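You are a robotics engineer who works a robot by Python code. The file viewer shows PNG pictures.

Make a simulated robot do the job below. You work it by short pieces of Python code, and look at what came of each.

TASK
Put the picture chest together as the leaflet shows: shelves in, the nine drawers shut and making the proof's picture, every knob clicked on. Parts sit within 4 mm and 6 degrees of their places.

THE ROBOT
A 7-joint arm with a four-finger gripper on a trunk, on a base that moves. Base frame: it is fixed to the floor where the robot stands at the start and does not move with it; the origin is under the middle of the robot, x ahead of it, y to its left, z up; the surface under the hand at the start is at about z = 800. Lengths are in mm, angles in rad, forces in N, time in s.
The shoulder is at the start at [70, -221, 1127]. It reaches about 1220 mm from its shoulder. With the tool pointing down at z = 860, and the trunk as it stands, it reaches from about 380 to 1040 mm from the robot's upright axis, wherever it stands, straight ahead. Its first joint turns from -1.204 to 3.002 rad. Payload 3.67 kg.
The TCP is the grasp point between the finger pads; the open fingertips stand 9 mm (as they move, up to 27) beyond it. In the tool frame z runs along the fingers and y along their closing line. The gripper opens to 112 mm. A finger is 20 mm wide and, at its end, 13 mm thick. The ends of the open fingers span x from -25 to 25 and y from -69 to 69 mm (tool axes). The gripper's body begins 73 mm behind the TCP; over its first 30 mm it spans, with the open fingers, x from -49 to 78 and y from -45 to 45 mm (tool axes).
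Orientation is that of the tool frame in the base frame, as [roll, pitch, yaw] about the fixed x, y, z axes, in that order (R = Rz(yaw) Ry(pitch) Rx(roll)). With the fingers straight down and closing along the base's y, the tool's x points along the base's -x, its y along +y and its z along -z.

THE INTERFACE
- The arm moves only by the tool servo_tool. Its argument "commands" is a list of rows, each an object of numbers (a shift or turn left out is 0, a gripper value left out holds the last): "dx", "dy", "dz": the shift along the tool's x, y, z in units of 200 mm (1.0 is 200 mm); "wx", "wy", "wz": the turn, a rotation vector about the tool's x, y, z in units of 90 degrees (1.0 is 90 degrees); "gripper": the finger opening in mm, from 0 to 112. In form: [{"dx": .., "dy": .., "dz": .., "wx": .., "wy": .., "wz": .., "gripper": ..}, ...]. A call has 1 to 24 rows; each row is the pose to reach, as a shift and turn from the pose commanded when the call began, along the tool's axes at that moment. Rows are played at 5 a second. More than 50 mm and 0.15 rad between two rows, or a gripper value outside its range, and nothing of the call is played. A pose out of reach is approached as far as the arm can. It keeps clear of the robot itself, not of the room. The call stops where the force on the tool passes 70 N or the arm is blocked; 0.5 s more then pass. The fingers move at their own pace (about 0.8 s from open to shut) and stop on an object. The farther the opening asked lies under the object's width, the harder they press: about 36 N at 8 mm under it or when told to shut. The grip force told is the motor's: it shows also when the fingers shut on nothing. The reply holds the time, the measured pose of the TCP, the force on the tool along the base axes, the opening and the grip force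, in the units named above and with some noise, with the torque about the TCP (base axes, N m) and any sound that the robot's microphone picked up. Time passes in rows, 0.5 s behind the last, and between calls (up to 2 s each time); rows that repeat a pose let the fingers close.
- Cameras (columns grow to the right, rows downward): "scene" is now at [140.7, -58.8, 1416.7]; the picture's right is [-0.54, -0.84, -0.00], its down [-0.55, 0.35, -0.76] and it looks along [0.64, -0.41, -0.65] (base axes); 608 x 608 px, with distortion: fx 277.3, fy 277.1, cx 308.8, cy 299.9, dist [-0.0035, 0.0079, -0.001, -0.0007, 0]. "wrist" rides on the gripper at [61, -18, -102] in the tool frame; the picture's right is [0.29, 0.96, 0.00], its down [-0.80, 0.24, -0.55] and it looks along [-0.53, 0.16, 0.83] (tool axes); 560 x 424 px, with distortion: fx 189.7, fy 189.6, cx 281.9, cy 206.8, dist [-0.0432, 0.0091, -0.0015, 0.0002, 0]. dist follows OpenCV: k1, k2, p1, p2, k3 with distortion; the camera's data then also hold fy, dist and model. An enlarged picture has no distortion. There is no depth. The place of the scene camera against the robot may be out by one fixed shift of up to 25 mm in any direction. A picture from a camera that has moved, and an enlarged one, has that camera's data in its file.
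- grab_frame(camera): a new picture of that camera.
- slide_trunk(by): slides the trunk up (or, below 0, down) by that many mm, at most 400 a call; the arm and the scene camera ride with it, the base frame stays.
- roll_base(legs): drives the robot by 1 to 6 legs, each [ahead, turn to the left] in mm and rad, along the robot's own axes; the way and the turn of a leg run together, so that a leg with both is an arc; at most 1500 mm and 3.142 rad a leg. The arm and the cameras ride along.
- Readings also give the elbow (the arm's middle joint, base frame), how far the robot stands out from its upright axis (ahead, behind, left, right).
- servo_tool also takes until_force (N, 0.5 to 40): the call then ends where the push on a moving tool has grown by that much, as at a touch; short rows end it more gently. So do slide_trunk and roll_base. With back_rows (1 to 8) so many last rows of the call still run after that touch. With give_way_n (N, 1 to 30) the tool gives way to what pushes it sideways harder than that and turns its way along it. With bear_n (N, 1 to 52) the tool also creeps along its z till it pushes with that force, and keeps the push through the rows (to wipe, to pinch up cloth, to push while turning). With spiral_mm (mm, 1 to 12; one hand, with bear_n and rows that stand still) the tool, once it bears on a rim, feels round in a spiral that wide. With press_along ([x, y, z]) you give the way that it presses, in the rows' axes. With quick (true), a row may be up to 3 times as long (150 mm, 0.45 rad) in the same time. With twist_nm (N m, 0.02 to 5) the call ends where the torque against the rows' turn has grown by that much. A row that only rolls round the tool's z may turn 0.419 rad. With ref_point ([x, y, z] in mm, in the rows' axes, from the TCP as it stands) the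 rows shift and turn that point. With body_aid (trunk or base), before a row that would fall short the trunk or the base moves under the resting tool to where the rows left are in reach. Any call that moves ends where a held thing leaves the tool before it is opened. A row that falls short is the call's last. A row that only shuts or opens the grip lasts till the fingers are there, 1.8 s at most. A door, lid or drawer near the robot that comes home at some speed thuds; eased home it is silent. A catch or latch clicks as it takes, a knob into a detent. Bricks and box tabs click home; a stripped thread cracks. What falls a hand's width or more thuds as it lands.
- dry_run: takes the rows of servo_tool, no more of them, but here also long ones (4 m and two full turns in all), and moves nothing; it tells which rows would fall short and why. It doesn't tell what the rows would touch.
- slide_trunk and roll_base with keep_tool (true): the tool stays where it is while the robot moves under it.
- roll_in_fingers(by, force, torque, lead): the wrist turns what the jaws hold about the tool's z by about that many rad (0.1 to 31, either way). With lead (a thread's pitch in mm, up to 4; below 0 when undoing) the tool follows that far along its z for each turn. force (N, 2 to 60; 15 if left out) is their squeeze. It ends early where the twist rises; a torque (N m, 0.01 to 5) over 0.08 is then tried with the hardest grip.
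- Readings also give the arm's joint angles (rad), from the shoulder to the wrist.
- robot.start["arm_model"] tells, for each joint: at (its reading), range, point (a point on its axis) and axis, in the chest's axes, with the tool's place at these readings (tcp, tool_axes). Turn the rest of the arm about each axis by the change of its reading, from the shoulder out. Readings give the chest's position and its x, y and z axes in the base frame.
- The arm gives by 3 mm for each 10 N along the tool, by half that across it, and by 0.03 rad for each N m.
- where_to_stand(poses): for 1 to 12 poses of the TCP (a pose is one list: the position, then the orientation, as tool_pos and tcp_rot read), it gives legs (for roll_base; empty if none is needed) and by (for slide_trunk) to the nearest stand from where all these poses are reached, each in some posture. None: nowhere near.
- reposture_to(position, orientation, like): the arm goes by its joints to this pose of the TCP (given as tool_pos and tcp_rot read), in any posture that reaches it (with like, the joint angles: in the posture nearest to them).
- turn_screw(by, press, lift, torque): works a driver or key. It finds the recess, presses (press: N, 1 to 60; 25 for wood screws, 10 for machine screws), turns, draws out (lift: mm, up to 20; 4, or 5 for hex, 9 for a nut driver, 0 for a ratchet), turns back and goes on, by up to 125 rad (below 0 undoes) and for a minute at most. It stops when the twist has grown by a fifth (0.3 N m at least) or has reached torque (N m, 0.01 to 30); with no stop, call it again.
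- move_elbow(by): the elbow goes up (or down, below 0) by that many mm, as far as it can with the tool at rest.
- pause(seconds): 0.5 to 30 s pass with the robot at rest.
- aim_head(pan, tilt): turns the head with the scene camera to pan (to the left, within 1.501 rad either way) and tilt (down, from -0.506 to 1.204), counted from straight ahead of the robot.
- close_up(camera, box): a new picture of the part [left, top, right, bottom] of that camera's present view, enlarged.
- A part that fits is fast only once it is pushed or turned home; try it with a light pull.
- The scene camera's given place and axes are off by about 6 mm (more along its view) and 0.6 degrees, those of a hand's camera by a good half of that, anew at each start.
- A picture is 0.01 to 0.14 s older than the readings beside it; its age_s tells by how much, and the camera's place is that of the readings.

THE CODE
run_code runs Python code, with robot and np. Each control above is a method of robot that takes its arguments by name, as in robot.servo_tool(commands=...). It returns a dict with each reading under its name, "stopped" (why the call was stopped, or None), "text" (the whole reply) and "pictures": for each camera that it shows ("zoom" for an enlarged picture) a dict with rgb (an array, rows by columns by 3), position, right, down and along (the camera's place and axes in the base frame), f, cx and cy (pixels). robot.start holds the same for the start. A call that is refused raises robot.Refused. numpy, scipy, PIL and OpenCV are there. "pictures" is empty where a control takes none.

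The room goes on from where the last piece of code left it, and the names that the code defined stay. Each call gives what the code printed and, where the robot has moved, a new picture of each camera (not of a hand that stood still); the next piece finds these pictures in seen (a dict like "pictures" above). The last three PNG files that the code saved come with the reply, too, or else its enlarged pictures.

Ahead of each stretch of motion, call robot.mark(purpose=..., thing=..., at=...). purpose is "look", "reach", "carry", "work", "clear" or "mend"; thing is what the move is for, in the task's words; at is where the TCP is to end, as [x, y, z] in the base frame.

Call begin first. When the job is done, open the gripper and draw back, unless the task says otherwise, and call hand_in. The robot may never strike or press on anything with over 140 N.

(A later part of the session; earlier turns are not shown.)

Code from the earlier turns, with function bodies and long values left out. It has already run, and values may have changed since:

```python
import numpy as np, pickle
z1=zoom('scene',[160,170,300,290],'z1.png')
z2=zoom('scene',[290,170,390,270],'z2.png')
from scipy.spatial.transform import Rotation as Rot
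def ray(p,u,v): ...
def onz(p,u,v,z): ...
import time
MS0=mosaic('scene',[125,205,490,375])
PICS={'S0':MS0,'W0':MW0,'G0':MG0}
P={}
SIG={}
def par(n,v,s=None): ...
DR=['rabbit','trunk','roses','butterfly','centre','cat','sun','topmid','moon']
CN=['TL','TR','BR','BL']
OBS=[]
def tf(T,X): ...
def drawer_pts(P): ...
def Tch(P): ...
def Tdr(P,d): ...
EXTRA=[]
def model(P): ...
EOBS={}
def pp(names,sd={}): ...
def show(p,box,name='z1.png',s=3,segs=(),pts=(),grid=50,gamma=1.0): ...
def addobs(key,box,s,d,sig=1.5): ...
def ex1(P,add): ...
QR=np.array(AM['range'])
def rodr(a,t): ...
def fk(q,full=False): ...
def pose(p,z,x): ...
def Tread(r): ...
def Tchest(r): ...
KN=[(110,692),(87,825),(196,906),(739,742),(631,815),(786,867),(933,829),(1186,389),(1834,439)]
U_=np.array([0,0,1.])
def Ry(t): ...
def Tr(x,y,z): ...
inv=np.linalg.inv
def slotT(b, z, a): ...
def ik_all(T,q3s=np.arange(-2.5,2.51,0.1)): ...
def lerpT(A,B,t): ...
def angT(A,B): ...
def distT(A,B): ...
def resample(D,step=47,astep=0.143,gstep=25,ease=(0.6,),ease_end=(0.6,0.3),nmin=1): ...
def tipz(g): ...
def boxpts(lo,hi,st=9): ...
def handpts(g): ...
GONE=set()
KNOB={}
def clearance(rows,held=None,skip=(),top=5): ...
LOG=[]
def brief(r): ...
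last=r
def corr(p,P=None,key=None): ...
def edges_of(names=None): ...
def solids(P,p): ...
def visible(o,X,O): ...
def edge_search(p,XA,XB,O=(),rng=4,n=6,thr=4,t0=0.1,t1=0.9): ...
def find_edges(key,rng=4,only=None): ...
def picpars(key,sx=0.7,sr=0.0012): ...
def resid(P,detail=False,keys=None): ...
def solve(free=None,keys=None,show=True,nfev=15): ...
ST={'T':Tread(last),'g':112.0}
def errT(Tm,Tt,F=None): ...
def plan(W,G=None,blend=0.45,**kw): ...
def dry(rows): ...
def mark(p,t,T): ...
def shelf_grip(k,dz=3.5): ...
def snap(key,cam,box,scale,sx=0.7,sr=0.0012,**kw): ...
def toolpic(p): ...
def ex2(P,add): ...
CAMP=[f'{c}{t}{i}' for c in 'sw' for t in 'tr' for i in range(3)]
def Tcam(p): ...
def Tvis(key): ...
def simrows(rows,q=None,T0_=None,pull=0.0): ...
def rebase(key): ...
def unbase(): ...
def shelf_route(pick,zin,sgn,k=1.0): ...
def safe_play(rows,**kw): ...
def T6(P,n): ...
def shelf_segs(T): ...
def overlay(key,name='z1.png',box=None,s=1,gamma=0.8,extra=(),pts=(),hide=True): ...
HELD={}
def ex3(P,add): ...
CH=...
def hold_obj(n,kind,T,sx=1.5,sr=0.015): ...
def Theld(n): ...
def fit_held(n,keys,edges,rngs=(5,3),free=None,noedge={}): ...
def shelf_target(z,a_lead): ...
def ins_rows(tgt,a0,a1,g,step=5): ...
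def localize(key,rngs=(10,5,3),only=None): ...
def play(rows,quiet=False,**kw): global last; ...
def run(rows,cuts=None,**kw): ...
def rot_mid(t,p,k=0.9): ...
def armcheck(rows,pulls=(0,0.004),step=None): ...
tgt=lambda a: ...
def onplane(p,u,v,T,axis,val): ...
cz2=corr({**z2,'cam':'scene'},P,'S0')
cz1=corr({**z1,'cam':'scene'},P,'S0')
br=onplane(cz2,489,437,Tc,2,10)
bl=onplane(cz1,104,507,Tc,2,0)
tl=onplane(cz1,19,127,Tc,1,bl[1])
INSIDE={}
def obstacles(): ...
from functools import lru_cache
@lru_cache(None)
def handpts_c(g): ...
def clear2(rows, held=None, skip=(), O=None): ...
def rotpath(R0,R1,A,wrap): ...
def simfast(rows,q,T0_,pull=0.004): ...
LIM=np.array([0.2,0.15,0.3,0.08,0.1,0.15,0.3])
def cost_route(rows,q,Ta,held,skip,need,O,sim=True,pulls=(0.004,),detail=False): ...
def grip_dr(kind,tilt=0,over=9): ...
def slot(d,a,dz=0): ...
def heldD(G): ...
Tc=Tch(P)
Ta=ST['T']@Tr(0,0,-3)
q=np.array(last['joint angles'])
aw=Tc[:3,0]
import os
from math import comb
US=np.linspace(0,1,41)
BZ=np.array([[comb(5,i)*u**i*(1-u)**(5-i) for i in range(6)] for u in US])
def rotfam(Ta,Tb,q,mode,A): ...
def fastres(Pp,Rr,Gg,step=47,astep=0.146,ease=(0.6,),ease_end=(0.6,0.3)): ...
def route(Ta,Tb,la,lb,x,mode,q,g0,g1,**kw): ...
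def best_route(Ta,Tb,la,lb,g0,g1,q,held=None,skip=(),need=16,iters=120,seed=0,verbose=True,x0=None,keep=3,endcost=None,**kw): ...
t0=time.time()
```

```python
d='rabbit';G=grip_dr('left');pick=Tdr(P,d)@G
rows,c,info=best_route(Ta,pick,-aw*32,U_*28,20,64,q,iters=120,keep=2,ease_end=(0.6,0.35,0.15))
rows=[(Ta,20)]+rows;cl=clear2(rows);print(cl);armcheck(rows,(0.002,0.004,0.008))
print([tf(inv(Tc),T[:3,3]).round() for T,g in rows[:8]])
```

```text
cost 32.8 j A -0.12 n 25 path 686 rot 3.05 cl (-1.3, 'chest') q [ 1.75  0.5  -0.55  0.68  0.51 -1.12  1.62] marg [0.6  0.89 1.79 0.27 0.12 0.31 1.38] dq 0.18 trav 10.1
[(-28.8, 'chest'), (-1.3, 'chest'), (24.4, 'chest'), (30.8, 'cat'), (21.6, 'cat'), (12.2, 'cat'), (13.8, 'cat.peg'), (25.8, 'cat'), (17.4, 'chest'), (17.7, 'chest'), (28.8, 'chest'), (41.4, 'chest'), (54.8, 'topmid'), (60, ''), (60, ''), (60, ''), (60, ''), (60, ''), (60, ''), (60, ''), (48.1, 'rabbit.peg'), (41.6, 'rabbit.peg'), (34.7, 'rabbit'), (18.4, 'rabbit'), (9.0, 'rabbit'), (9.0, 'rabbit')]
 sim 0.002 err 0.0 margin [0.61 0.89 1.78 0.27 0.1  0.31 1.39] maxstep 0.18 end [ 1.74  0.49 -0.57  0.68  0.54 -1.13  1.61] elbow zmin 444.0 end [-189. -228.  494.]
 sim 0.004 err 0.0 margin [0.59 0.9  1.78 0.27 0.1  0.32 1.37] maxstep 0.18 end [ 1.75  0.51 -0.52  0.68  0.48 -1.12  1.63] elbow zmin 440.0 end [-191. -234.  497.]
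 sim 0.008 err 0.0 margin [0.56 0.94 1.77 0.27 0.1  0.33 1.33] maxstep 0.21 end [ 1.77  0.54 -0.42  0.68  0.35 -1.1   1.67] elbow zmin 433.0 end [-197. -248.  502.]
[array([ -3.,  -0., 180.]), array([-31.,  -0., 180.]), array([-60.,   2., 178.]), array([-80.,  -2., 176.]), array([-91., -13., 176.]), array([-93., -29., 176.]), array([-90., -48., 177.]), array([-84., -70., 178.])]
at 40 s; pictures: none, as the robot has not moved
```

```python
def cost_route(rows,q,Ta,held,skip,need,O,sim=True,pulls=(0.004,),detail=False):
    cl=clear2(rows,held,skip,O);d=np.array([c[0] for c in cl]);n=len(rows);Ts_=[Ta]+[T for T,g in rows]
    ds=np.array([distT(a,b) for a,b in zip(Ts_,Ts_[1:])]);da=np.array([angT(a,b) for a,b in zip(Ts_,Ts_[1:])]);s=np.cumsum(ds+150*da)
    nd=np.minimum(need,np.minimum(d[0]+0.3*(s-s[0]),max(d[-1],0)+0.15*np.maximum(0,s[-1]-s-30)))
    c=n*0.5+ds.sum()/90+da.sum()*2+np.maximum(nd-d,0).sum()*1.0;info={}
    if sim:
        for pull in pulls:
            Q,e=simfast(rows,q,Ta,pull);dq=np.abs(np.diff(np.vstack([q,Q]),axis=0));mg=np.minimum(Q-QR[:,0],QR[:,1]-Q)
            c+=(np.maximum(LIM-mg,0).sum()*25+np.maximum(dq-0.2,0).sum()*25+dq.sum()*0.35+max(0,e-3))/len(pulls)
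        info=dict(q=Q[-1],marg=mg.min(0),dq=dq.max().round(2),travel=dq.sum().round(1))
    return (c,dict(n=n,path=round(ds.sum()),rot=round(da.sum(),2),cl=min(cl[2:-3] or cl),**info)) if detail else c
rows,c,info=best_route(Ta,pick,-aw*32,U_*28,20,64,q,iters=150,keep=2,need=24,ease_end=(0.6,0.35,0.15),x0=[-80,0,100,-60,0,90,0,0,60,50])
rows=[(Ta,20)]+rows;cl=clear2(rows);print(cl);armcheck(rows,(0.002,0.008))
if min(c[0] for c in cl[2:-4])>19:
    c=max(3,len(rows)-24)
    mark('clear','shelf',rows[c-1][0]);run(rows[:c])
    mark('reach','rabbit drawer',pick);run(rows[c:])
```

```text
cost 32.0 j A -0.24 n 27 path 732 rot 3.38 cl (24.8, 'chest') q [ 1.8   0.59 -0.27  0.68  0.16 -1.09  1.74] marg [0.66 0.99 1.79 0.24 0.12 0.34 1.26] dq 0.19 trav 10.3
[(-28.8, 'chest'), (-0.9, 'chest'), (21.0, 'chest'), (25.0, 'chest'), (25.4, 'chest'), (39.3, 'chest'), (41.8, 'chest'), (39.7, 'chest'), (33.8, 'chest'), (24.8, 'chest'), (26.9, 'chest'), (33.8, 'chest'), (30.2, 'chest'), (43.6, 'chest'), (60, ''), (60, ''), (60, ''), (60, ''), (60, ''), (60, ''), (60, ''), (57.4, 'rabbit'), (37.8, 'rabbit.peg'), (25.4, 'rabbit.peg'), (26.8, 'rabbit'), (18.7, 'rabbit'), (9.0, 'rabbit'), (9.0, 'rabbit')]
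 sim 0.002 err 0.0 margin [0.65 0.98 1.78 0.24 0.1  0.34 1.28] maxstep 0.19 end [ 1.79  0.58 -0.3   0.68  0.2  -1.09  1.72] elbow zmin 455.0 end [-203. -264.  507.]
 sim 0.008 err 0.0 margin [0.72 1.03 1.77 0.24 0.1  0.35 1.21] maxstep 0.21 end [ 1.81  0.63 -0.15  0.68  0.01 -1.08  1.79] elbow zmin 447.0 end [-212. -284.  509.]
 t=41.4 tcp [-65.   -16.79 232.42] err [-0.16  0.15  1.39] mrad [-2.6  2.1  1.5] F [0.3 0.6 0.4] M [-0.01 -0.   -0.02] grip 25.8 0.0 q [ 1.73  1.    0.68  2.27  2.42 -1.67  0.57] trunk -698.0 
 t=46.6 tcp [ 189.45 -466.06  102.12] err [-0.31  0.28  6.86] mrad [-0.   3.3  0.5] F [ 0.2 -0.7 11.4] M [ 0.28  0.33 -0.02] grip 64.5 1.2 q [ 1.79  0.56 -0.37  0.68  0.28 -1.1   1.7 ] trunk -698.0
at 47 s; pictures: scene, wrist
```

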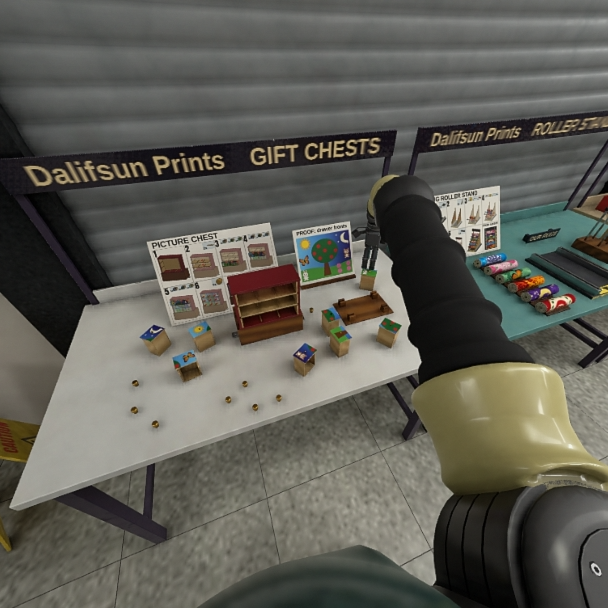

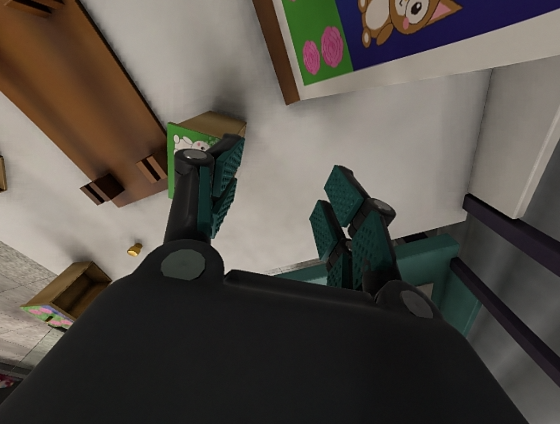

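```python
print(last['text'])
snap('W8','wrist',[60,70,400,290],4);snap('S8','scene',[320,215,420,315],6)
overlay('W8','z1.png',hide=False);overlay('S8','z2.png',s=1.8,hide=False)
for T,g in rows[-10:]: print(tf(inv(Tdr(P,'rabbit')),T[:3,3]).round(1),np.degrees(angT(T,pick)).round(1),round(g))
```

```text
clock: 46.6
tool_pos: [848.7, -883.4, 901.7]
tcp_rot: [-3.139, 0.002, 0.602]
force: [0.0, -0.7, 11.4]
moment: [0.37, 0.22, -0.02]
grip_width: 64.5
grip_force: 1.2
joint angles: [1.787, 0.557, -0.37, 0.677, 0.279, -1.103, 1.696]
elbow: [548.8, -556.3, 1309.1]
joints allow a turn about the tool's z of: [1.396, -5.061]
trunk travel left (down, up): [-698.0, 142.0]
robot x, y, heading: [96.7, -5.2, -0.098]
stands out: [900.0, 280.0, 300.0, 867.0]
chest position: [96.8, -4.0, 1250.4]
chest axes: [[0.9952, -0.0981, 0.0007], [0.0981, 0.9952, -0.0003], [-0.0007, 0.0004, 1.0]]
head pan, tilt: [-0.571, 0.714]
cam in tool [  61.36  -18.87 -100.97] [-53.04  15.88  83.29] [28.87 95.74  0.12] fk [ 61.34 -17.53 -99.32]
[ -98.7 -171.5  139.8] 53.5 64
[ -85.2 -142.3  124.3] 45.3 64
[ -70.3 -112.6  109.1] 37.2 64
[-53.9 -82.6  94.4] 28.9 64
[-36.3 -53.1  80.5] 20.7 64
[-18.5 -25.6  67.4] 12.4 64
[-3.5 -4.6 53.9] 4.1 64
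[-0.   0.  40.8] 0.0 64
[-0.   0.  24.5] 0.0 64
[-0.   0.  17.5] 0.0 64
at 47 s; pictures: z1.png, z2.png
```

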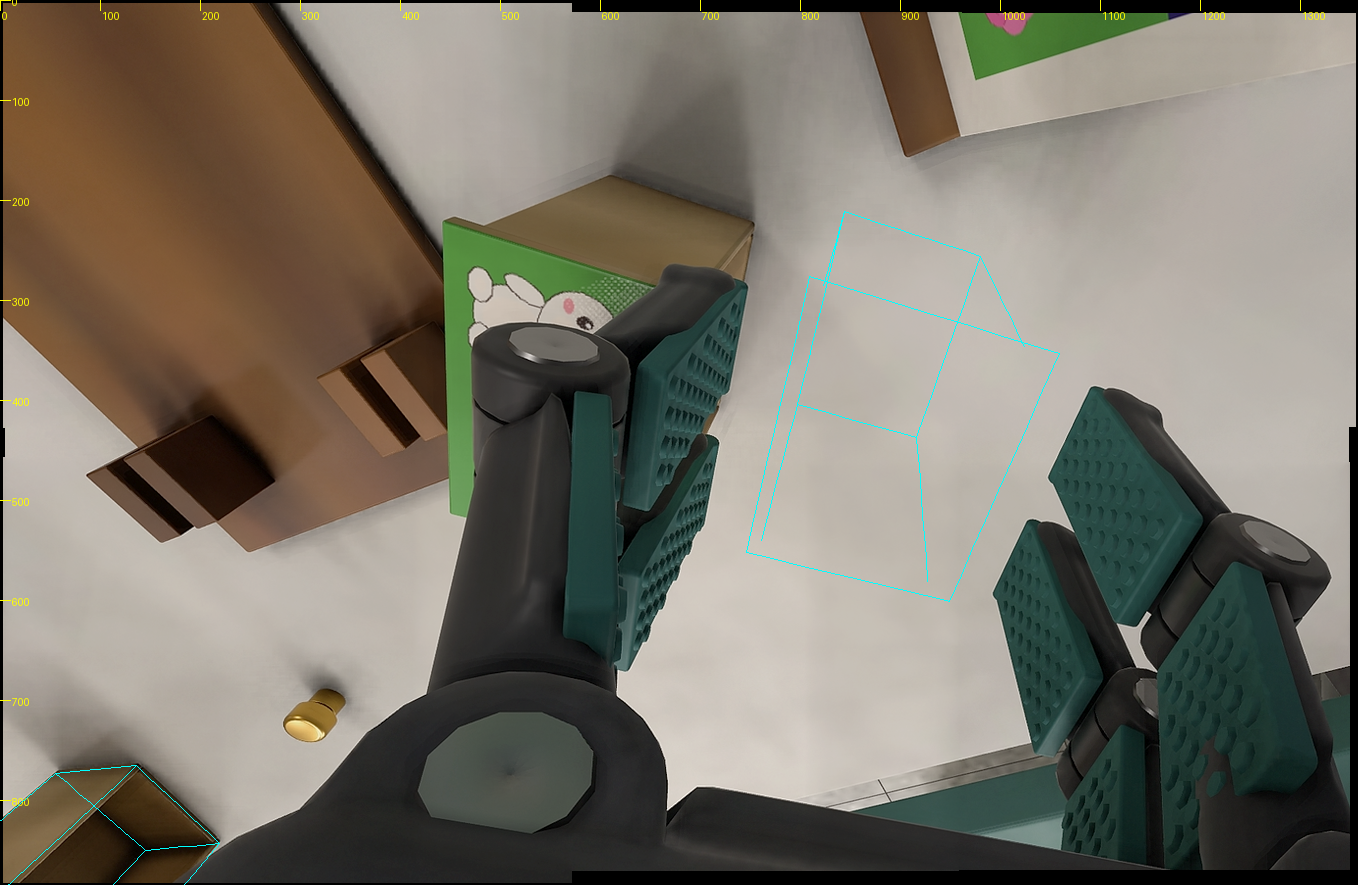

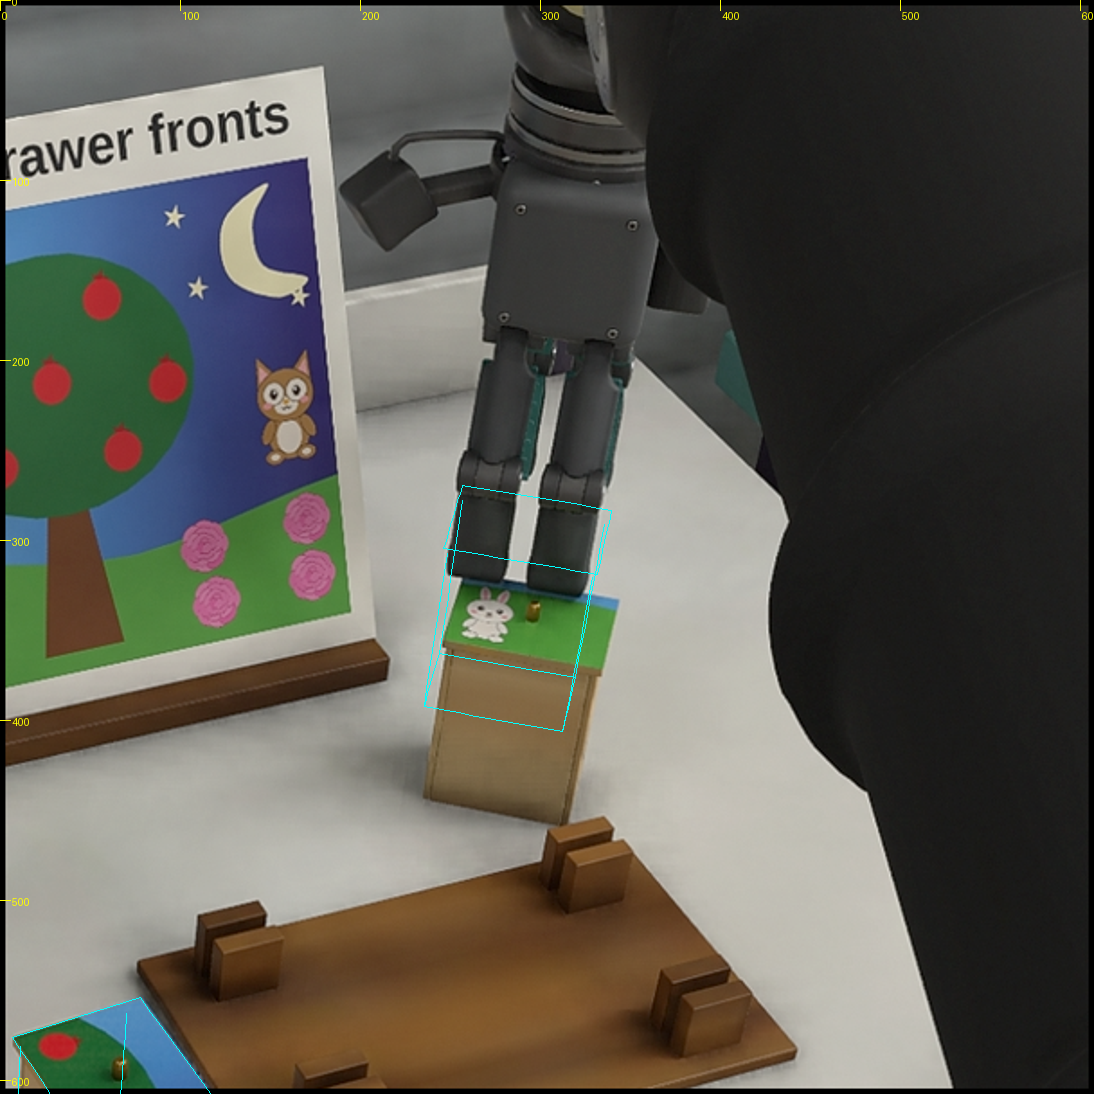

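```python
print([round(np.degrees(angT(rows[c-1][0],T))) for T,g in rows[c:]])
for k in ('W8','S8'): PICS[k]['gone'].add('rabbit')
hold_obj('r1','drawer',Tdr(P,'rabbit')@Tr(0,-55,0),30,0.5)
addobs('W8',(0,0),1,{'r1.BL':(443,221),'r1.BR':(450,514),'r1.bBL':(611,175),'r1.bTL':(754,224),'r1.uBL':(453,217)},1.5)
addobs('S8',(0,0),1.8,{'r1.BL':(443,644),'r1.BR':(603,668),'r1.TR':(620,599),'r1.bBL':(424,798),'r1.bBR':(571,824)},1.5)
sd=solve([n for n in P if n.startswith(('r1_','W8_','S8_'))],keys=['W8','S8'],nfev=60)
T=Theld('r1');print(tf(inv(Tdr(P,'rabbit')),T[:3,3]),Rot.from_matrix((inv(Tdr(P,'rabbit'))@T)[:3,:3]).as_rotvec(degrees=True))
M=model(P);print({n:round(M['r1.'+n][2]-P['zt'],1) for n in ('bBL','bBR','bTL','bTR','TL','TR','BL','BR')})
print('in tool',{n:tf(inv(Tvis('W8')),M['r1.'+n]) for n in ('TL','TR','BL','BR')})
for l,r in resid(P,True,['W8','S8']): print(l,r)
```

```text
[8, 16, 25, 33, 40, 48, 55, 63, 70, 77, 84, 91, 98, 105, 112, 118, 125, 131, 138, 144, 150, 153, 153, 153]
rms 0.519 179
[  9.4  -59.55  -1.15] [ 0.12 -0.17 -0.71]
{'bBL': np.float64(-1.3), 'bBR': np.float64(-1.1), 'bTL': np.float64(-1.2), 'bTR': np.float64(-1.0), 'TL': np.float64(76.6), 'TR': np.float64(76.8), 'BL': np.float64(76.5), 'BR': np.float64(76.7)}
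in tool {'TL': array([ 19.51, -35.52,  24.67]), 'TR': array([-38.93, -36.28,  24.58]), 'BL': array([ 20.11, -81.04,  24.96]), 'BR': array([-38.34, -81.8 ,  24.87])}
('W8', 'r1.BL') [-0.29 -0.21]
('W8', 'r1.BR') [0.01 0.15]
('W8', 'r1.bBL') [-0.52  0.56]
('W8', 'r1.bTL') [ 1.28 -0.12]
('W8', 'r1.uBL') [ 0.23 -0.03]
('S8', 'r1.BL') [ 0.25 -1.7 ]
('S8', 'r1.BR') [0.1  0.22]
('S8', 'r1.TR') [-0.01 -0.05]
('S8', 'r1.bBL') [0.06 0.43]
('S8', 'r1.bBR') [-1.11  1.22]
at 47 s; pictures: none, as the robot has not moved
```

```python
Q,e=simfast(rows[c:],LOG[-2]['joint angles'],rows[c-1][0]);print(Q[-14:])
for r_ in LOG[-2:]: print(r_['clock'],r_['chest position'],r_['chest axes'])
Tb=Tchest(last);Td=inv(Tdr(P,'rabbit'))
for lag in (1,2):
    print('wrist lag rows',lag)
    Qx=np.vstack([Q,Q[-1],Q[-1]])
    for i in range(len(Qx)-7,len(Qx)):
        q_=Qx[i].copy();q_[4:]=Qx[i-lag,4:];print('  ',tf(Td@Tb@fk(q_),[0,-38,26.5]).round())
print('elbow lag');
for i in range(len(Qx)-7,len(Qx)):
    q_=Qx[i].copy();q_[3]=Qx[i-1,3];print('  ',tf(Td@Tb@fk(q_),[0,-38,26.5]).round())
print('shoulder lag');
for i in range(len(Qx)-7,len(Qx)):
    q_=Qx[i].copy();q_[:2]=Qx[i-1,:2];print('  ',tf(Td@Tb@fk(q_),[0,-38,26.5]).round())
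```

```text
[[ 2.28  1.02  0.1   1.5   0.77 -1.21  1.5 ]
 [ 2.25  0.95  0.06  1.4   0.7  -1.25  1.54]
 [ 2.21  0.89  0.03  1.29  0.63 -1.3   1.58]
 [ 2.17  0.83 -0.01  1.19  0.56 -1.33  1.6 ]
 [ 2.12  0.78 -0.04  1.09  0.51 -1.35  1.62]
 [ 2.06  0.74 -0.08  0.99  0.45 -1.36  1.64]
 [ 2.    0.7  -0.12  0.89  0.4  -1.37  1.65]
 [ 1.95  0.67 -0.16  0.8   0.36 -1.35  1.65]
 [ 1.89  0.64 -0.2   0.72  0.31 -1.32  1.66]
 [ 1.84  0.62 -0.25  0.66  0.27 -1.27  1.68]
 [ 1.82  0.6  -0.3   0.65  0.23 -1.18  1.7 ]
 [ 1.82  0.57 -0.33  0.68  0.21 -1.11  1.72]
 [ 1.79  0.58 -0.32  0.67  0.22 -1.1   1.72]
 [ 1.77  0.58 -0.31  0.66  0.22 -1.1   1.72]]
41.4 [99.0, -5.3, 1247.4] [[0.9952, -0.0978, -0.0004], [0.0978, 0.9952, 0.0004], [0.0004, -0.0005, 1.0]]
46.6 [96.8, -4.0, 1250.4] [[0.9952, -0.0981, 0.0007], [0.0981, 0.9952, -0.0003], [-0.0007, 0.0004, 1.0]]
wrist lag rows 1
   [-29. -80.  53.]
   [-11. -67.  36.]
   [ -1. -56.  18.]
   [  2. -40.  -2.]
   [  1. -39.  -9.]
   [  0. -38.  -9.]
   [  0. -38.  -9.]
wrist lag rows 2
   [-38. -88.  58.]
   [-18. -80.  41.]
   [ -7. -79.  24.]
   [  1. -58.   2.]
   [  3. -40.  -9.]
   [  1. -39.  -9.]
   [  0. -38.  -9.]
elbow lag
   [-15. -91.  25.]
   [ -4. -46.  27.]
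   [ -6. -26.  27.]
   [  3. -44.  -8.]
   [  1. -41. -12.]
   [  0. -38.  -9.]
   [  0. -38.  -9.]
shoulder lag
   [-16. -55.  79.]
   [ 11. -35.  43.]
   [ 17. -34.  15.]
   [-10. -32.  20.]
   [ -5. -35.   1.]
   [  0. -38.  -9.]
   [  0. -38.  -9.]
at 47 s; pictures: none, as the robot has not moved
```

```python
def retire(d,keys=None):
    # the drawer's old pictures no longer count: freeze them under a ghost name
    for k,p in PICS.items():
        if k[0]!='F' and (keys is None or k in keys):
            p['gone']=set(p.get('gone',()))|{d}
            for e in [e for e in EOBS if e[0]==k and e[1].startswith(d+'.')]: del EOBS[e]
    OBS[:]=[o for o in OBS if not(o[1].startswith(d+'.') and (keys is None or o[0] in keys))]
T=Theld('r1');retire('rabbit');OBS[:]=[o for o in OBS if not o[1].startswith('r1.')];HELD.pop('r1')
for n in [n for n in P if n.startswith('r1_')]: P.pop(n);SIG.pop(n,None)
P['rabbit_x'],P['rabbit_y']=T[:2,3];P['rabbit_a']=np.arctan2(T[1,0],T[0,0])
pick=Tdr(P,'rabbit')@G;hov=Tr(0,0,32)@pick
rows=plan([Tr(0,0,36)@ST['T'],hov],[64,64],step=22,ease_end=(0.5,));print(len(rows),clear2(rows))
mark('mend','rabbit drawer',hov);run(rows)
snap('W9','wrist',[170,70,400,270],4);find_edges('W9',8,only=('rabbit',))
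overlay('W9','z1.png')
```

```text
5 [(6.0, 'rabbit'), (16.4, 'rabbit.peg'), (18.2, 'rabbit.peg'), (24.9, 'rabbit.peg'), (26.6, 'rabbit')]
 t=48.0 tcp [ 135.15 -438.83  128.02] err [-1.38 -0.8   0.76] mrad [-1.8 -0.7  4.9] F [-0.1 -0.  -0.2] M [ 0.02 -0.05  0.03] grip 63.4 0.1 q [ 2.01  0.5  -0.44  1.05  0.25 -0.93  1.67] trunk -698.0 
cam in tool [  61.61  -18.85 -102.59] [-52.84  15.83  83.41] [28.65 95.8  -0.04] fk [  60.4   -18.05 -102.54]
at 48 s; pictures: scene, wrist, z1.png
```

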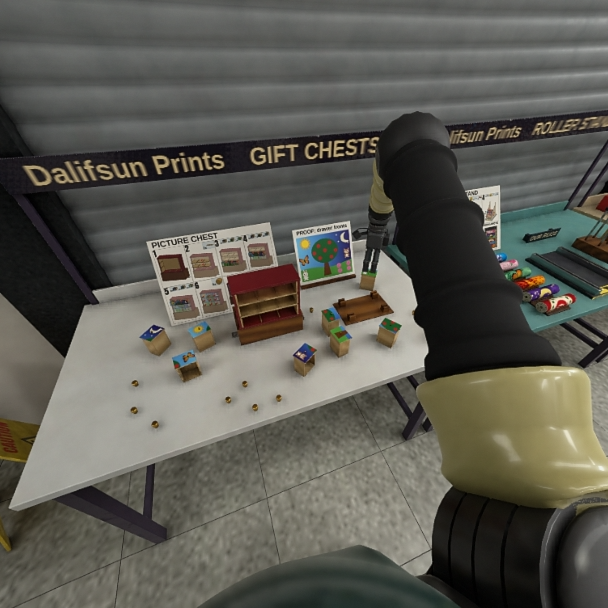

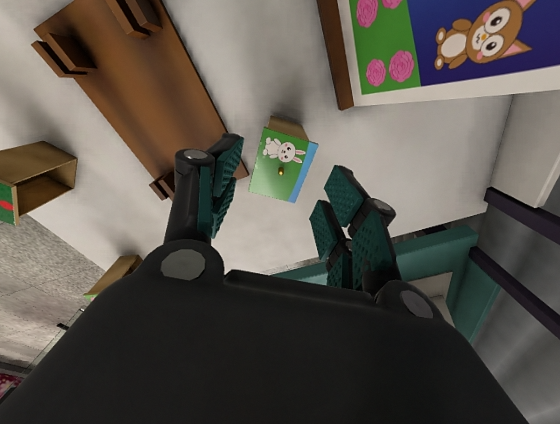

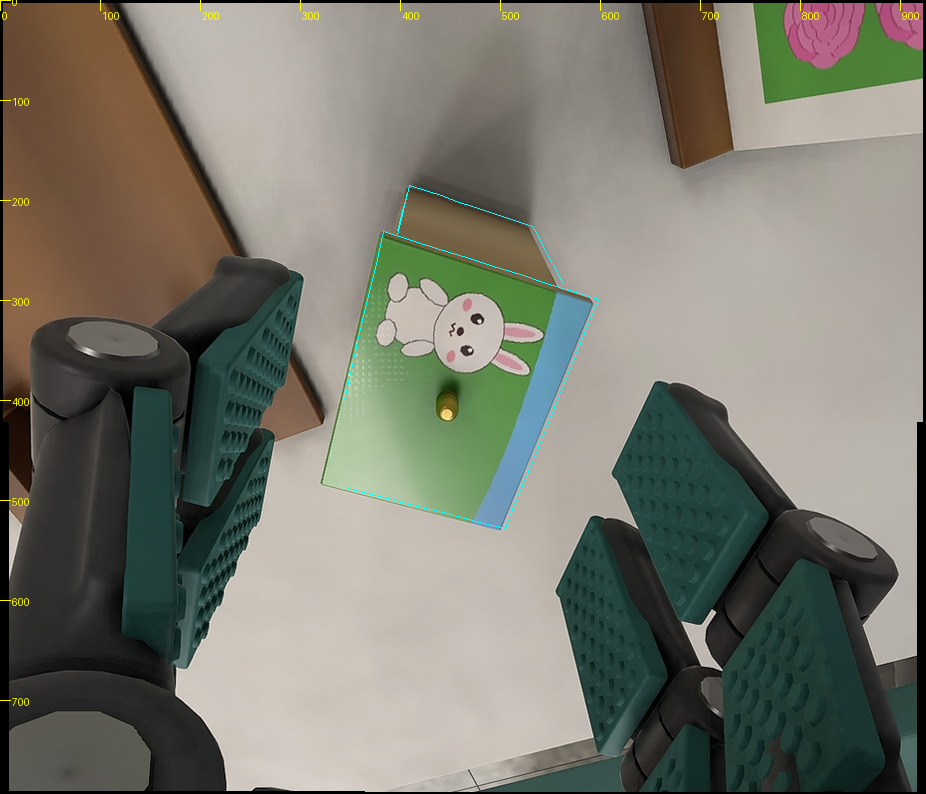

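```python
def chroma(p):
    if 'chroma' not in p:
        a=p['rgb'].astype(np.float32);s=a.sum(-1)+60
        p['chroma']=np.stack([(a[...,1]-a[...,0])/s*400+200,(a[...,2]-a[...,0])/s*250+200,a.mean(-1)*0.15],-1)*(a.sum(-1)>0)[...,None]
    return p['chroma']
def isfront(a,b): return a.split('.')[1] in CN and b.split('.')[1] in CN
def find_edges(key,rng=4,only=None):
    p=corr(PICS[key],P,key);M=model(P);O=solids(P,p)
    for k in [k for k in EOBS if k[0]==key and (only is None or k[1].split('.')[0] in only)]: del EOBS[k]
    for a,b in edges_of()+p.get('edges',[]):
        ob=a.split('.')[0]
        if ob in p.get('gone',()) or (only and ob not in only): continue
        pp_={**p,'rgb':chroma(PICS[key])} if isfront(a,b) else p
        uv=edge_search(pp_,M[a],M[b],O,rng,n=8 if np.linalg.norm(M[a]-M[b])>100 else 5,t0=0.12,t1=0.88)
        if len(uv): EOBS[key,a,b]=uv
def fit_drawer(d,key,rngs=(8,4,3),others=()):
    for rng in rngs:
        find_edges(key,rng,only=(d,)+tuple(others));sd=solve([d+'_x',d+'_y',d+'_a']+[n for n in P if n.startswith(key+'_')],show=False,keys=[k for k in PICS if d not in PICS[k].get('gone',()) and k[0]!='F'])
    e=np.concatenate([r for l,r in resid(P,True,[key])]);print(key,'n',len(e),'med',np.median(np.abs(e)).round(2),'p90',np.percentile(np.abs(e),90).round(2),'drawer in tool',(inv(Tvis(key))@Tdr(P,d))[:3,3],'vis-cmd',errT(Tvis(key),ST['T'],Tch(P)))
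fit_drawer('rabbit','W9');overlay('W9','z1.png',box=(250,150,700,580),s=2)
rebase('W9');pick=Tdr(P,'rabbit')@G
print(errT(ST['T'],Tr(0,0,32)@pick,Tc))
def descend(pick,g,gclose,h=14):
    return [(Tr(0,0,(ST['T'][2,3]-pick[2,3])*0.7)@lerpT(ST['T'],pick,1.0),g),(Tr(0,0,9)@pick,g),(Tr(0,0,2)@pick,g-2),(pick,g-4),(pick,gclose)]
mark('reach','rabbit drawer',pick);run(descend(pick,62,36))
```

```text
W9 n 33 med 0.21 p90 0.63 drawer in tool [-0.26  0.28 50.72] vis-cmd (array([-1.41,  0.13,  1.23]), array([ 1.91, -3.02,  2.54]))
(array([-0.21,  0.28,  1.23]), array([ 1.91, -3.02,  6.65]))
 t=49.6 tcp [ 135.69 -439.18   94.72] err [ 0.36 -0.99 -0.54] mrad [ 2.6  5.  -0. ] F [ 0.3 -0.2 -0.6] M [0.03 0.01 0.01] grip 45.6 31.6 q [ 1.95  0.51 -0.41  1.02  0.27 -0.91  1.68] trunk -698.0
at 50 s; pictures: scene, wrist, z1.png
```

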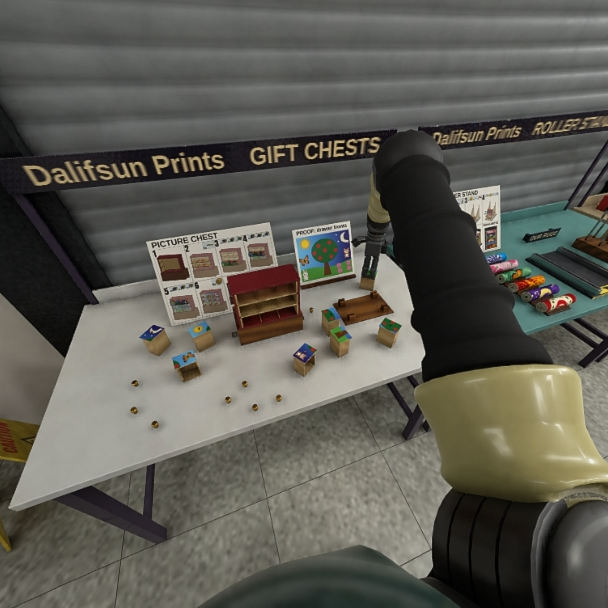

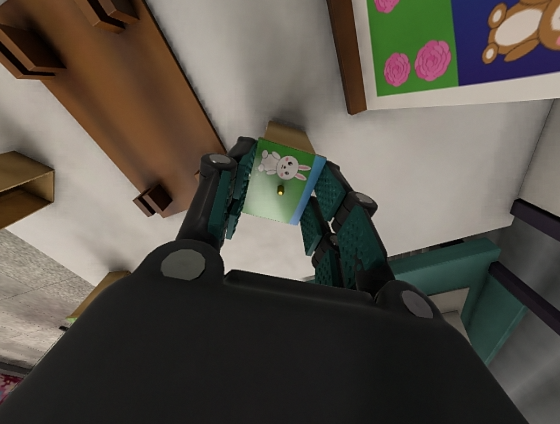

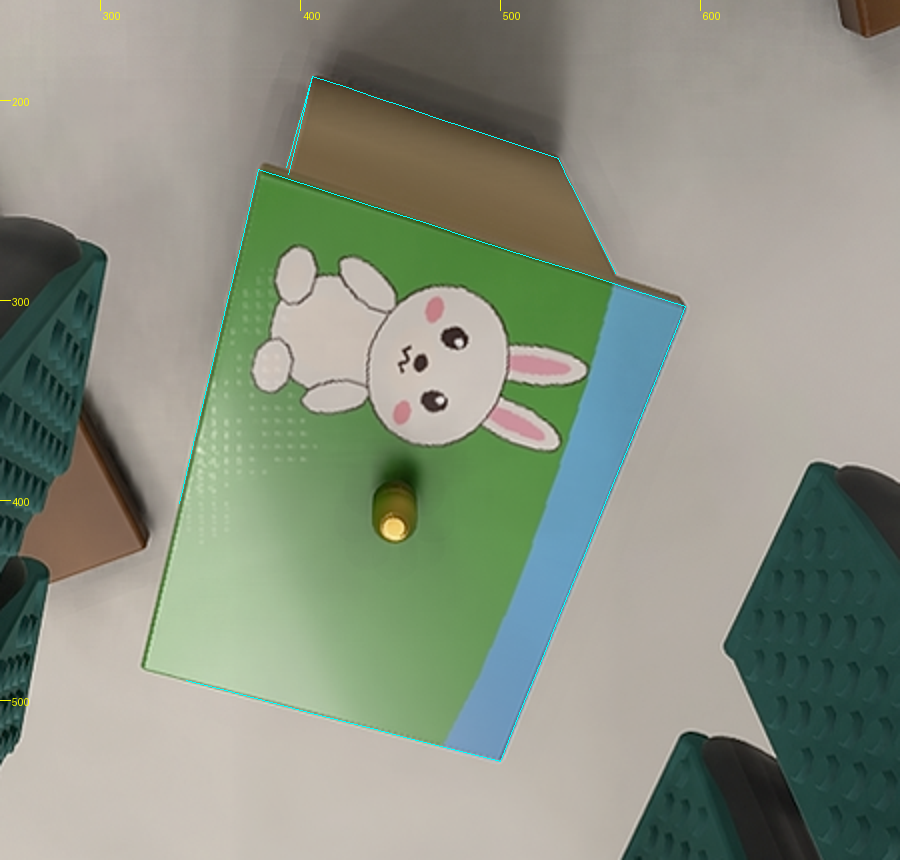

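```python
unbase();GONE.add('rabbit');Tc=Tch(P);aw=Tc[:3,0]
elb=lambda q:10*max(0,0.55-q[1])
pre=slot('rabbit',-93,2)@G
rows,c,info=best_route(ST['T'],pre,U_*22,-aw*8,36,36,last['joint angles'],heldD(G),need=28,iters=160,keep=3,endcost=elb,x0=[-20,0,140,-110,0,110,0,0,90,50])
cl=clear2(rows,heldD(G));print(cl);armcheck(rows,(0.002,0.008));print(dry(rows[:24]))
```

```text
cost 33.7 j A 0.17 n 23 path 662 rot 2.49 cl (22.0, 'chest') q [ 1.58  0.69  0.68  2.23 -0.37  1.9   0.71] marg [0.33 0.74 1.89 0.12 2.41 0.1  1.32] dq 0.25 trav 10.3
[(2.7, 'rack'), (27.1, 'rack'), (47.8, 'rack'), (60, ''), (60, ''), (45.7, 'topmid'), (37.0, 'topmid.peg'), (29.4, 'topmid.peg'), (28.1, 'topmid.peg'), (32.1, 'chest'), (34.7, 'chest'), (36.9, 'chest'), (38.4, 'chest'), (37.5, 'chest'), (35.4, 'chest'), (32.4, 'chest'), (28.5, 'cat'), (25.8, 'cat'), (23.9, 'chest'), (22.0, 'chest'), (20.1, 'chest'), (18.4, 'chest'), (10.0, 'chest')]
 sim 0.002 err 0.0 margin [0.33 0.75 1.89 0.12 2.41 0.1  1.32] maxstep 0.25 end [ 1.58  0.69  0.67  2.23 -0.37  1.9   0.71] elbow zmin 425.0 end [-207. -282.  425.]
 sim 0.008 err 0.0 margin [0.33 0.74 1.86 0.12 2.4  0.11 1.32] maxstep 0.25 end [ 1.56  0.71  0.7   2.23 -0.39  1.89  0.68] elbow zmin 416.0 end [-212. -292.  416.]
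every row is in reach
at 50 s; pictures: scene, wrist
```

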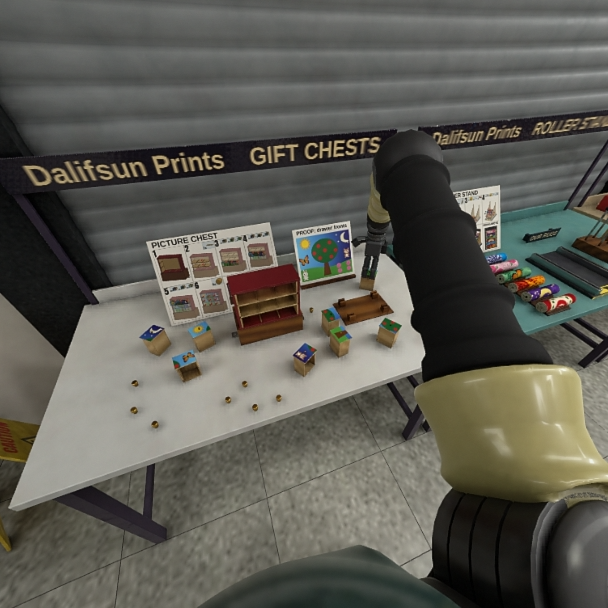

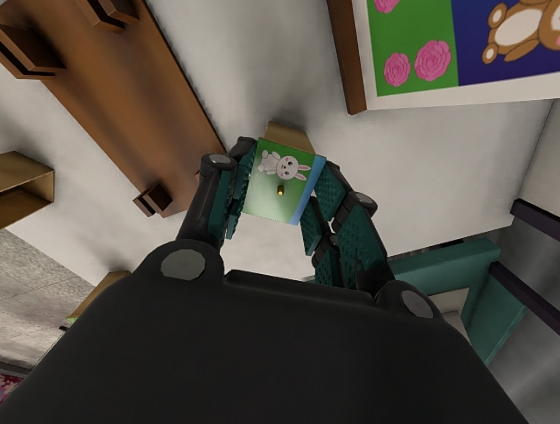

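```python
def armcheck(rows,pulls=(0.002,0.008),q=None):
    Tb=Tchest(last);O=obstacles();ok=True
    for pull in pulls:
        Q,e=simfast(rows,last['joint angles'] if q is None else q,ST['T'],pull);best=(999,'')
        for q_ in Q:
            ps=tf(Tb,fk(q_,True)[1]);X=np.r_[ps[5]+np.outer(np.linspace(0,1,16),ps[3]-ps[5]),ps[1]+np.outer(np.linspace(0.3,1,8),ps[3]-ps[1])]
            for k,(To,lo,hi) in O.items():
                Y=tf(inv(To),X);d=np.linalg.norm(np.maximum(np.maximum(np.array(lo)-Y,Y-np.array(hi)),0),axis=1).min()-52;best=min(best,(round(d),k))
        mg=np.minimum(Q-QR[:,0],QR[:,1]-Q).min(0);print('  sim',pull,'err',round(e,1),'margin',mg,'end',Q[-1],'arm clear',best)
        ok&=best[0]>15 and mg.min()>0.02
    return ok
assert armcheck(rows)
mark('carry','rabbit drawer',pre);run(rows)
INCH=[(Tc,(-3.2,-92,P[g_]-3),(74,92,P[g_]+4.5)) for g_ in ('g1','g2')]
def docc(T,m=2): return [(T,(-29.5-m,-23-m,-78-m),(29.5+m,23+m,m))]
Hd=inv(G);occ=docc(Tread(last)@Hd)+INCH
snap('W10','wrist',[130,20,420,270],4,occ=occ);snap('S10','scene',[215,255,325,365],6,occ=occ)
def drawer_segs(T):
    o={k:tf(T,v) for k,v in drawer_pts(P).items()};s=[]
    for i in range(4): a,b=CN[i],CN[(i+1)%4];s+=[(o[a],o[b]),(o['m'+a],o['b'+a]),(o['b'+a],o['b'+b])]
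    return s
localize('W10',(8,4,3),only=('ch',));localize('S10',(5,3),only=('ch',))
overlay('W10','z1.png',extra=drawer_segs(Tvis('W10')@Hd),gamma=0.7);overlay('S10','z2.png',s=1.6,extra=drawer_segs(Tvis('W10')@Hd))
```

```text
sim 0.002 err 1.0 margin [0.33 0.75 1.9  0.12 2.41 0.1  1.32] end [ 1.58  0.68  0.67  2.23 -0.37  1.91  0.72] arm clear (68, 'table')
  sim 0.008 err 1.0 margin [0.33 0.74 1.87 0.12 2.4  0.11 1.32] end [ 1.56  0.7   0.7   2.23 -0.39  1.9   0.69] arm clear (68, 'table')
 t=54.6 tcp [-110.14   60.46  111.12] err [0.35 0.46 1.07] mrad [-3.  -0.8 -1.8] F [-0.4  0.7 -0.8] M [-0.01  0.01 -0.02] grip 45.6 31.8 q [ 1.6   0.67  0.64  2.23 -0.35  1.92  0.74] trunk -698.0 
cam in tool [  60.51  -19.94 -104.14] [-52.93  15.77  83.36] [28.83 95.75  0.19] fk [  61.66  -20.06 -103.37]
W10 n 50 med 0.55 p90 1.91 [np.float64(0.55), np.float64(-0.27), np.float64(0.72)] [np.float64(-1.63), np.float64(-0.14), np.float64(0.46)]
S10 n 99 med 0.18 p90 0.39 [np.float64(0.08), np.float64(0.28), np.float64(-0.01)] [np.float64(-0.07), np.float64(0.03), np.float64(0.21)]
at 55 s; pictures: scene, wrist, z1.png, z2.png
```

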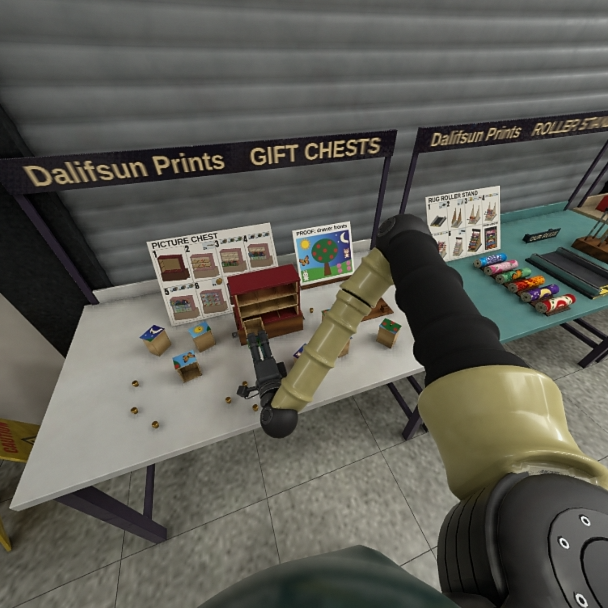

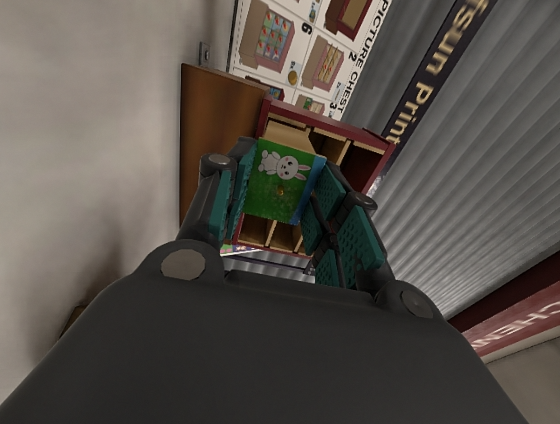

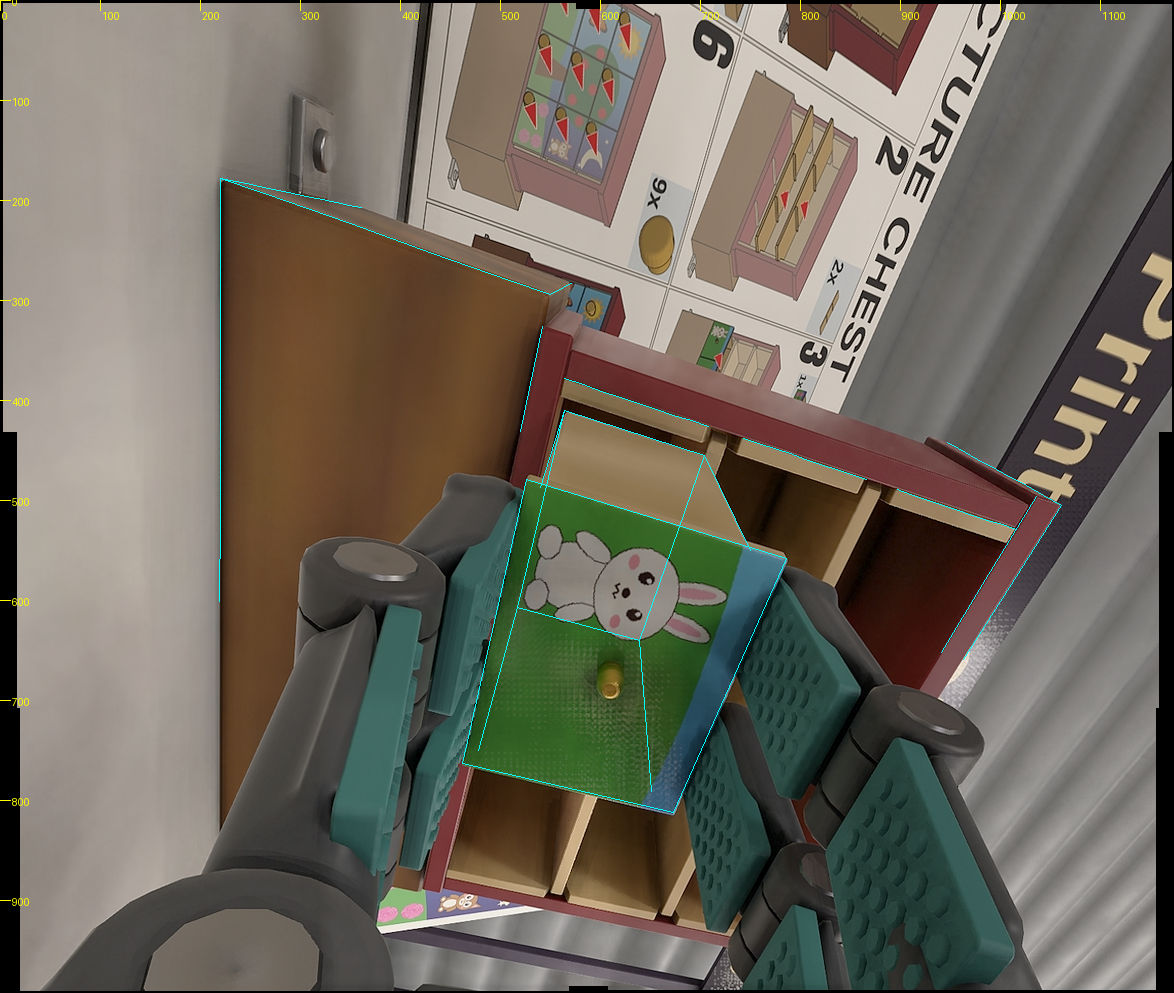

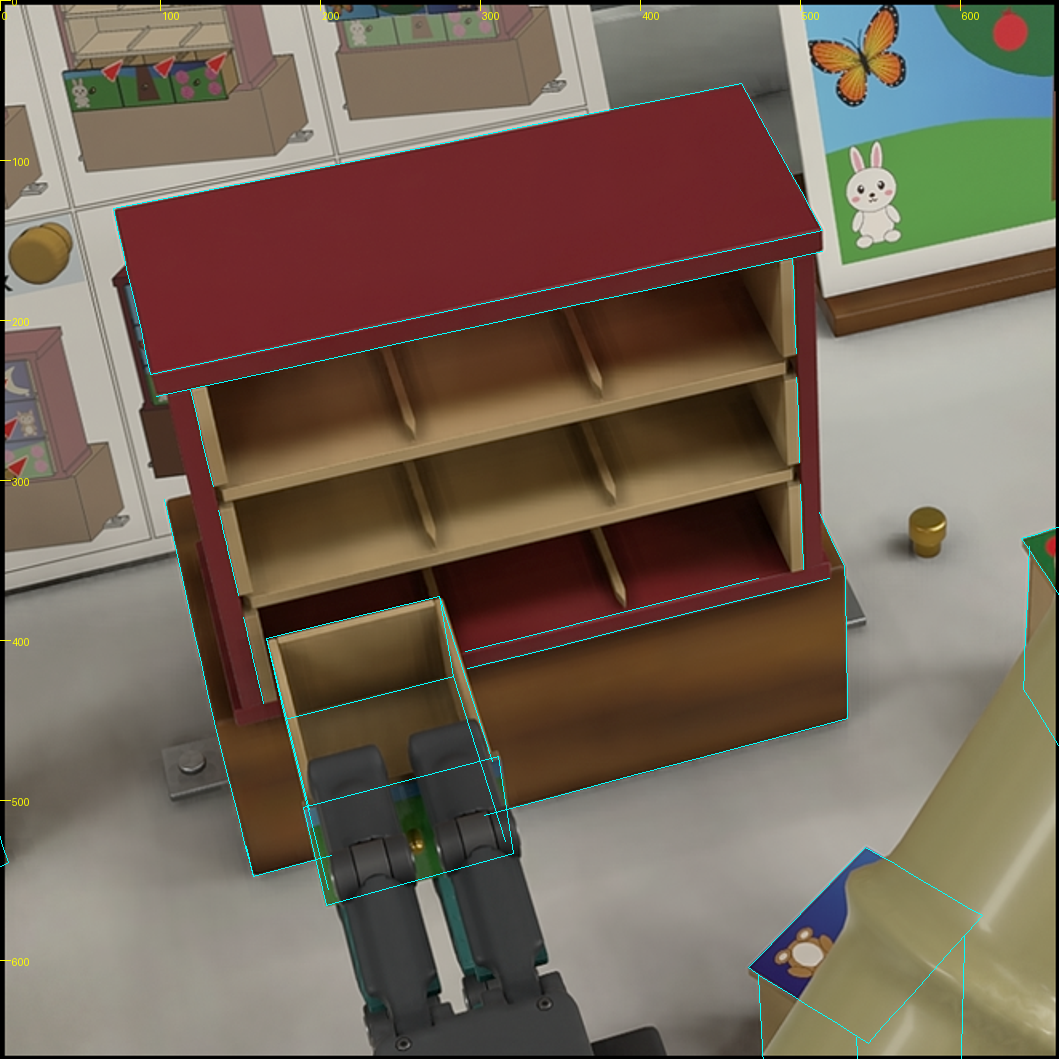

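```python
DE=[(CN[i],CN[(i+1)%4]) for i in range(4)]+[('m'+c,'b'+c) for c in CN]+[('b'+CN[i],'b'+CN[(i+1)%4]) for i in range(4)]
def fit_held_drawer(n,keys,T0,rngs=(5,3,2.5)):
    hold_obj(n,'drawer',T0,1.5,0.02)
    for rng in rngs:
        M=model(P);T=Theld(n);e=0.5
        own=[(T,(-P['fw']+e,-P['fh']+e,-P['ft']),(P['fw']-e,P['fh']-e,-e)),(T,(-P['bw']+e,P['bv0']+e,-P['D']+e),(P['bw']-e,P['bv1']-e,-P['ft']))]
        for key in keys:
            p=corr(PICS[key],P,key);O=solids(P,{**p,'occ':own})
            for a,b in DE:
                a,b=f'{n}.{a}',f'{n}.{b}';q_={**p,'rgb':chroma(PICS[key])} if isfront(a,b) else p
                uv=edge_search(q_,M[a],M[b],O,rng,n=8);EOBS.pop((key,a,b),None)
                if len(uv): EOBS[key,a,b]=uv
        sd=solve([x for x in P if x.startswith(tuple(k+'_' for k in list(keys)+[n]))],keys=keys,show=False)
    e=np.concatenate([r for l,r in resid(P,True,keys) if l[1].startswith(n+'.')]);print(n,'n',len(e),'med',np.median(np.abs(e)).round(2),'p90',np.percentile(np.abs(e),90).round(2),'shift',np.array([P[f'{n}_x{i}'] for i in range(3)]),np.array([P[f'{n}_r{i}']*1000 for i in range(3)]).round(1))
for g_,k in (('g1','p1'),('g2','p2')): par(k+'_f',-2.7,1.5);par(k+'_b',0,0.7);par(k+'_z',P[g_]-0.5,0.7)
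def ex4(P,add):
    for k in ('p1','p2'):
        o={}
        for s,L in ((1,'L'),(-1,'R')):
            o['t'+L]=(P[k+'_f'],s*88,P[k+'_z']+P['sth']/2);o['b'+L]=(P[k+'_f'],s*88,P[k+'_z']-P['sth']/2)
            o['rib'+L]=(P[k+'_f']+P['ri'],s*P['rs']+P[k+'_b'],P[k+'_z']+P['sth']/2)
        add(k,Tch(P),o)
EXTRA[:]=[ex1,ex2,ex3,ex4]
addobs('S10',(0,0),1.6,{'p1.ribL':(436,546),'p1.ribR':(614,503),'p2.ribL':(414,439),'p2.ribR':(601,397),'ch.ribFR':(625,606)},1.0)
addobs('W7',(0,0),1,{'p1.ribR':(463,769)},2);addobs('W6',(0,0),1,{'p1.ribR':(526,624),'ch.ribFR':(702,683),'ch.ribFL':(584,883)},1.5)
fit_held_drawer('hd',['W10','S10'],Tvis('W10')@Hd)
for k in [k for k in PICS if k in('W8','S8')]: PICS.pop(k)
for n in [n for n in P if n.startswith(('W8_','S8_'))]: P.pop(n);SIG.pop(n,None)
sd=solve();pp(CAMP+CH+['fw','fh','bw','bv0','bv1','D']+[n for n in P if n.startswith(('p1_','p2_'))],sd)
Tc=Tch(P);print('drawer err',errT(Theld('hd'),slot('rabbit',-93,2),Tc),'rear',tf(inv(slot('rabbit',-93,2)),tf(Theld('hd'),[0,0,-78])),'vis-cmd',errT(Tvis('W10'),ST['T'],Tc))
```

```text
hd n 68 med 0.06 p90 0.83 shift [-0.04 -0.09  0.37] [ 3.3 -0.1 -1.1]
rms 0.452 2591
st0=0.1249(0.79); st1=-7.506(0.86); st2=16.3(0.96); sr0=-0.01359(0.001); sr1=-0.0005393(0.00092); sr2=-0.001838(0.00081); wt0=0.2105(0.15); wt1=0.5887(0.23); wt2=-0.3974(0.33); wr0=-0.001738(0.00079); wr1=0.004672(0.00072); wr2=0.004161(0.00069); zt=799.3(0.39); ch_x=817.6(0.46); ch_y=-381.3(0.29); ch_a=-0.3243(0.00099); la=-5.344(0.35); lb=74.3(0.37); lo=93.0(0.12); li=88.7(0.14); li2=88.9(0.17); g1=133.1(0.3); g2=180.2(0.3); gm=4.979(0.097); gh=3.037(0.11); flz=88.1(0.25); ph=79.8(0.24); cz=232.4(0.34); ct=8.27(0.1); fla=-4.406(0.3); ca=-5.179(0.33); rs=30.0(0.13); rh=2.507(0.36); ribf=-2.129(0.45); fw=29.2(0.048); fh=22.8(0.043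); bw=27.7(0.051); bv0=-20.3(0.064); bv1=17.3(0.069); D=77.8(0.14); p1_f=-2.232(0.73); p1_b=-0.142(0.25); p1_z=132.6(0.43); p2_f=-2.254(0.86); p2_b=0.5406(0.34); p2_z=179.5(0.62)
drawer err (array([-1.56, -0.17, -0.03]), array([-3.13, -2.4 ,  1.27])) rear [  0.07   0.16 -76.44] vis-cmd (array([-1.25, -0.09,  0.06]), array([-3.74,  1.31,  0.37]))
at 55 s; pictures: none, as the robot has not moved
```

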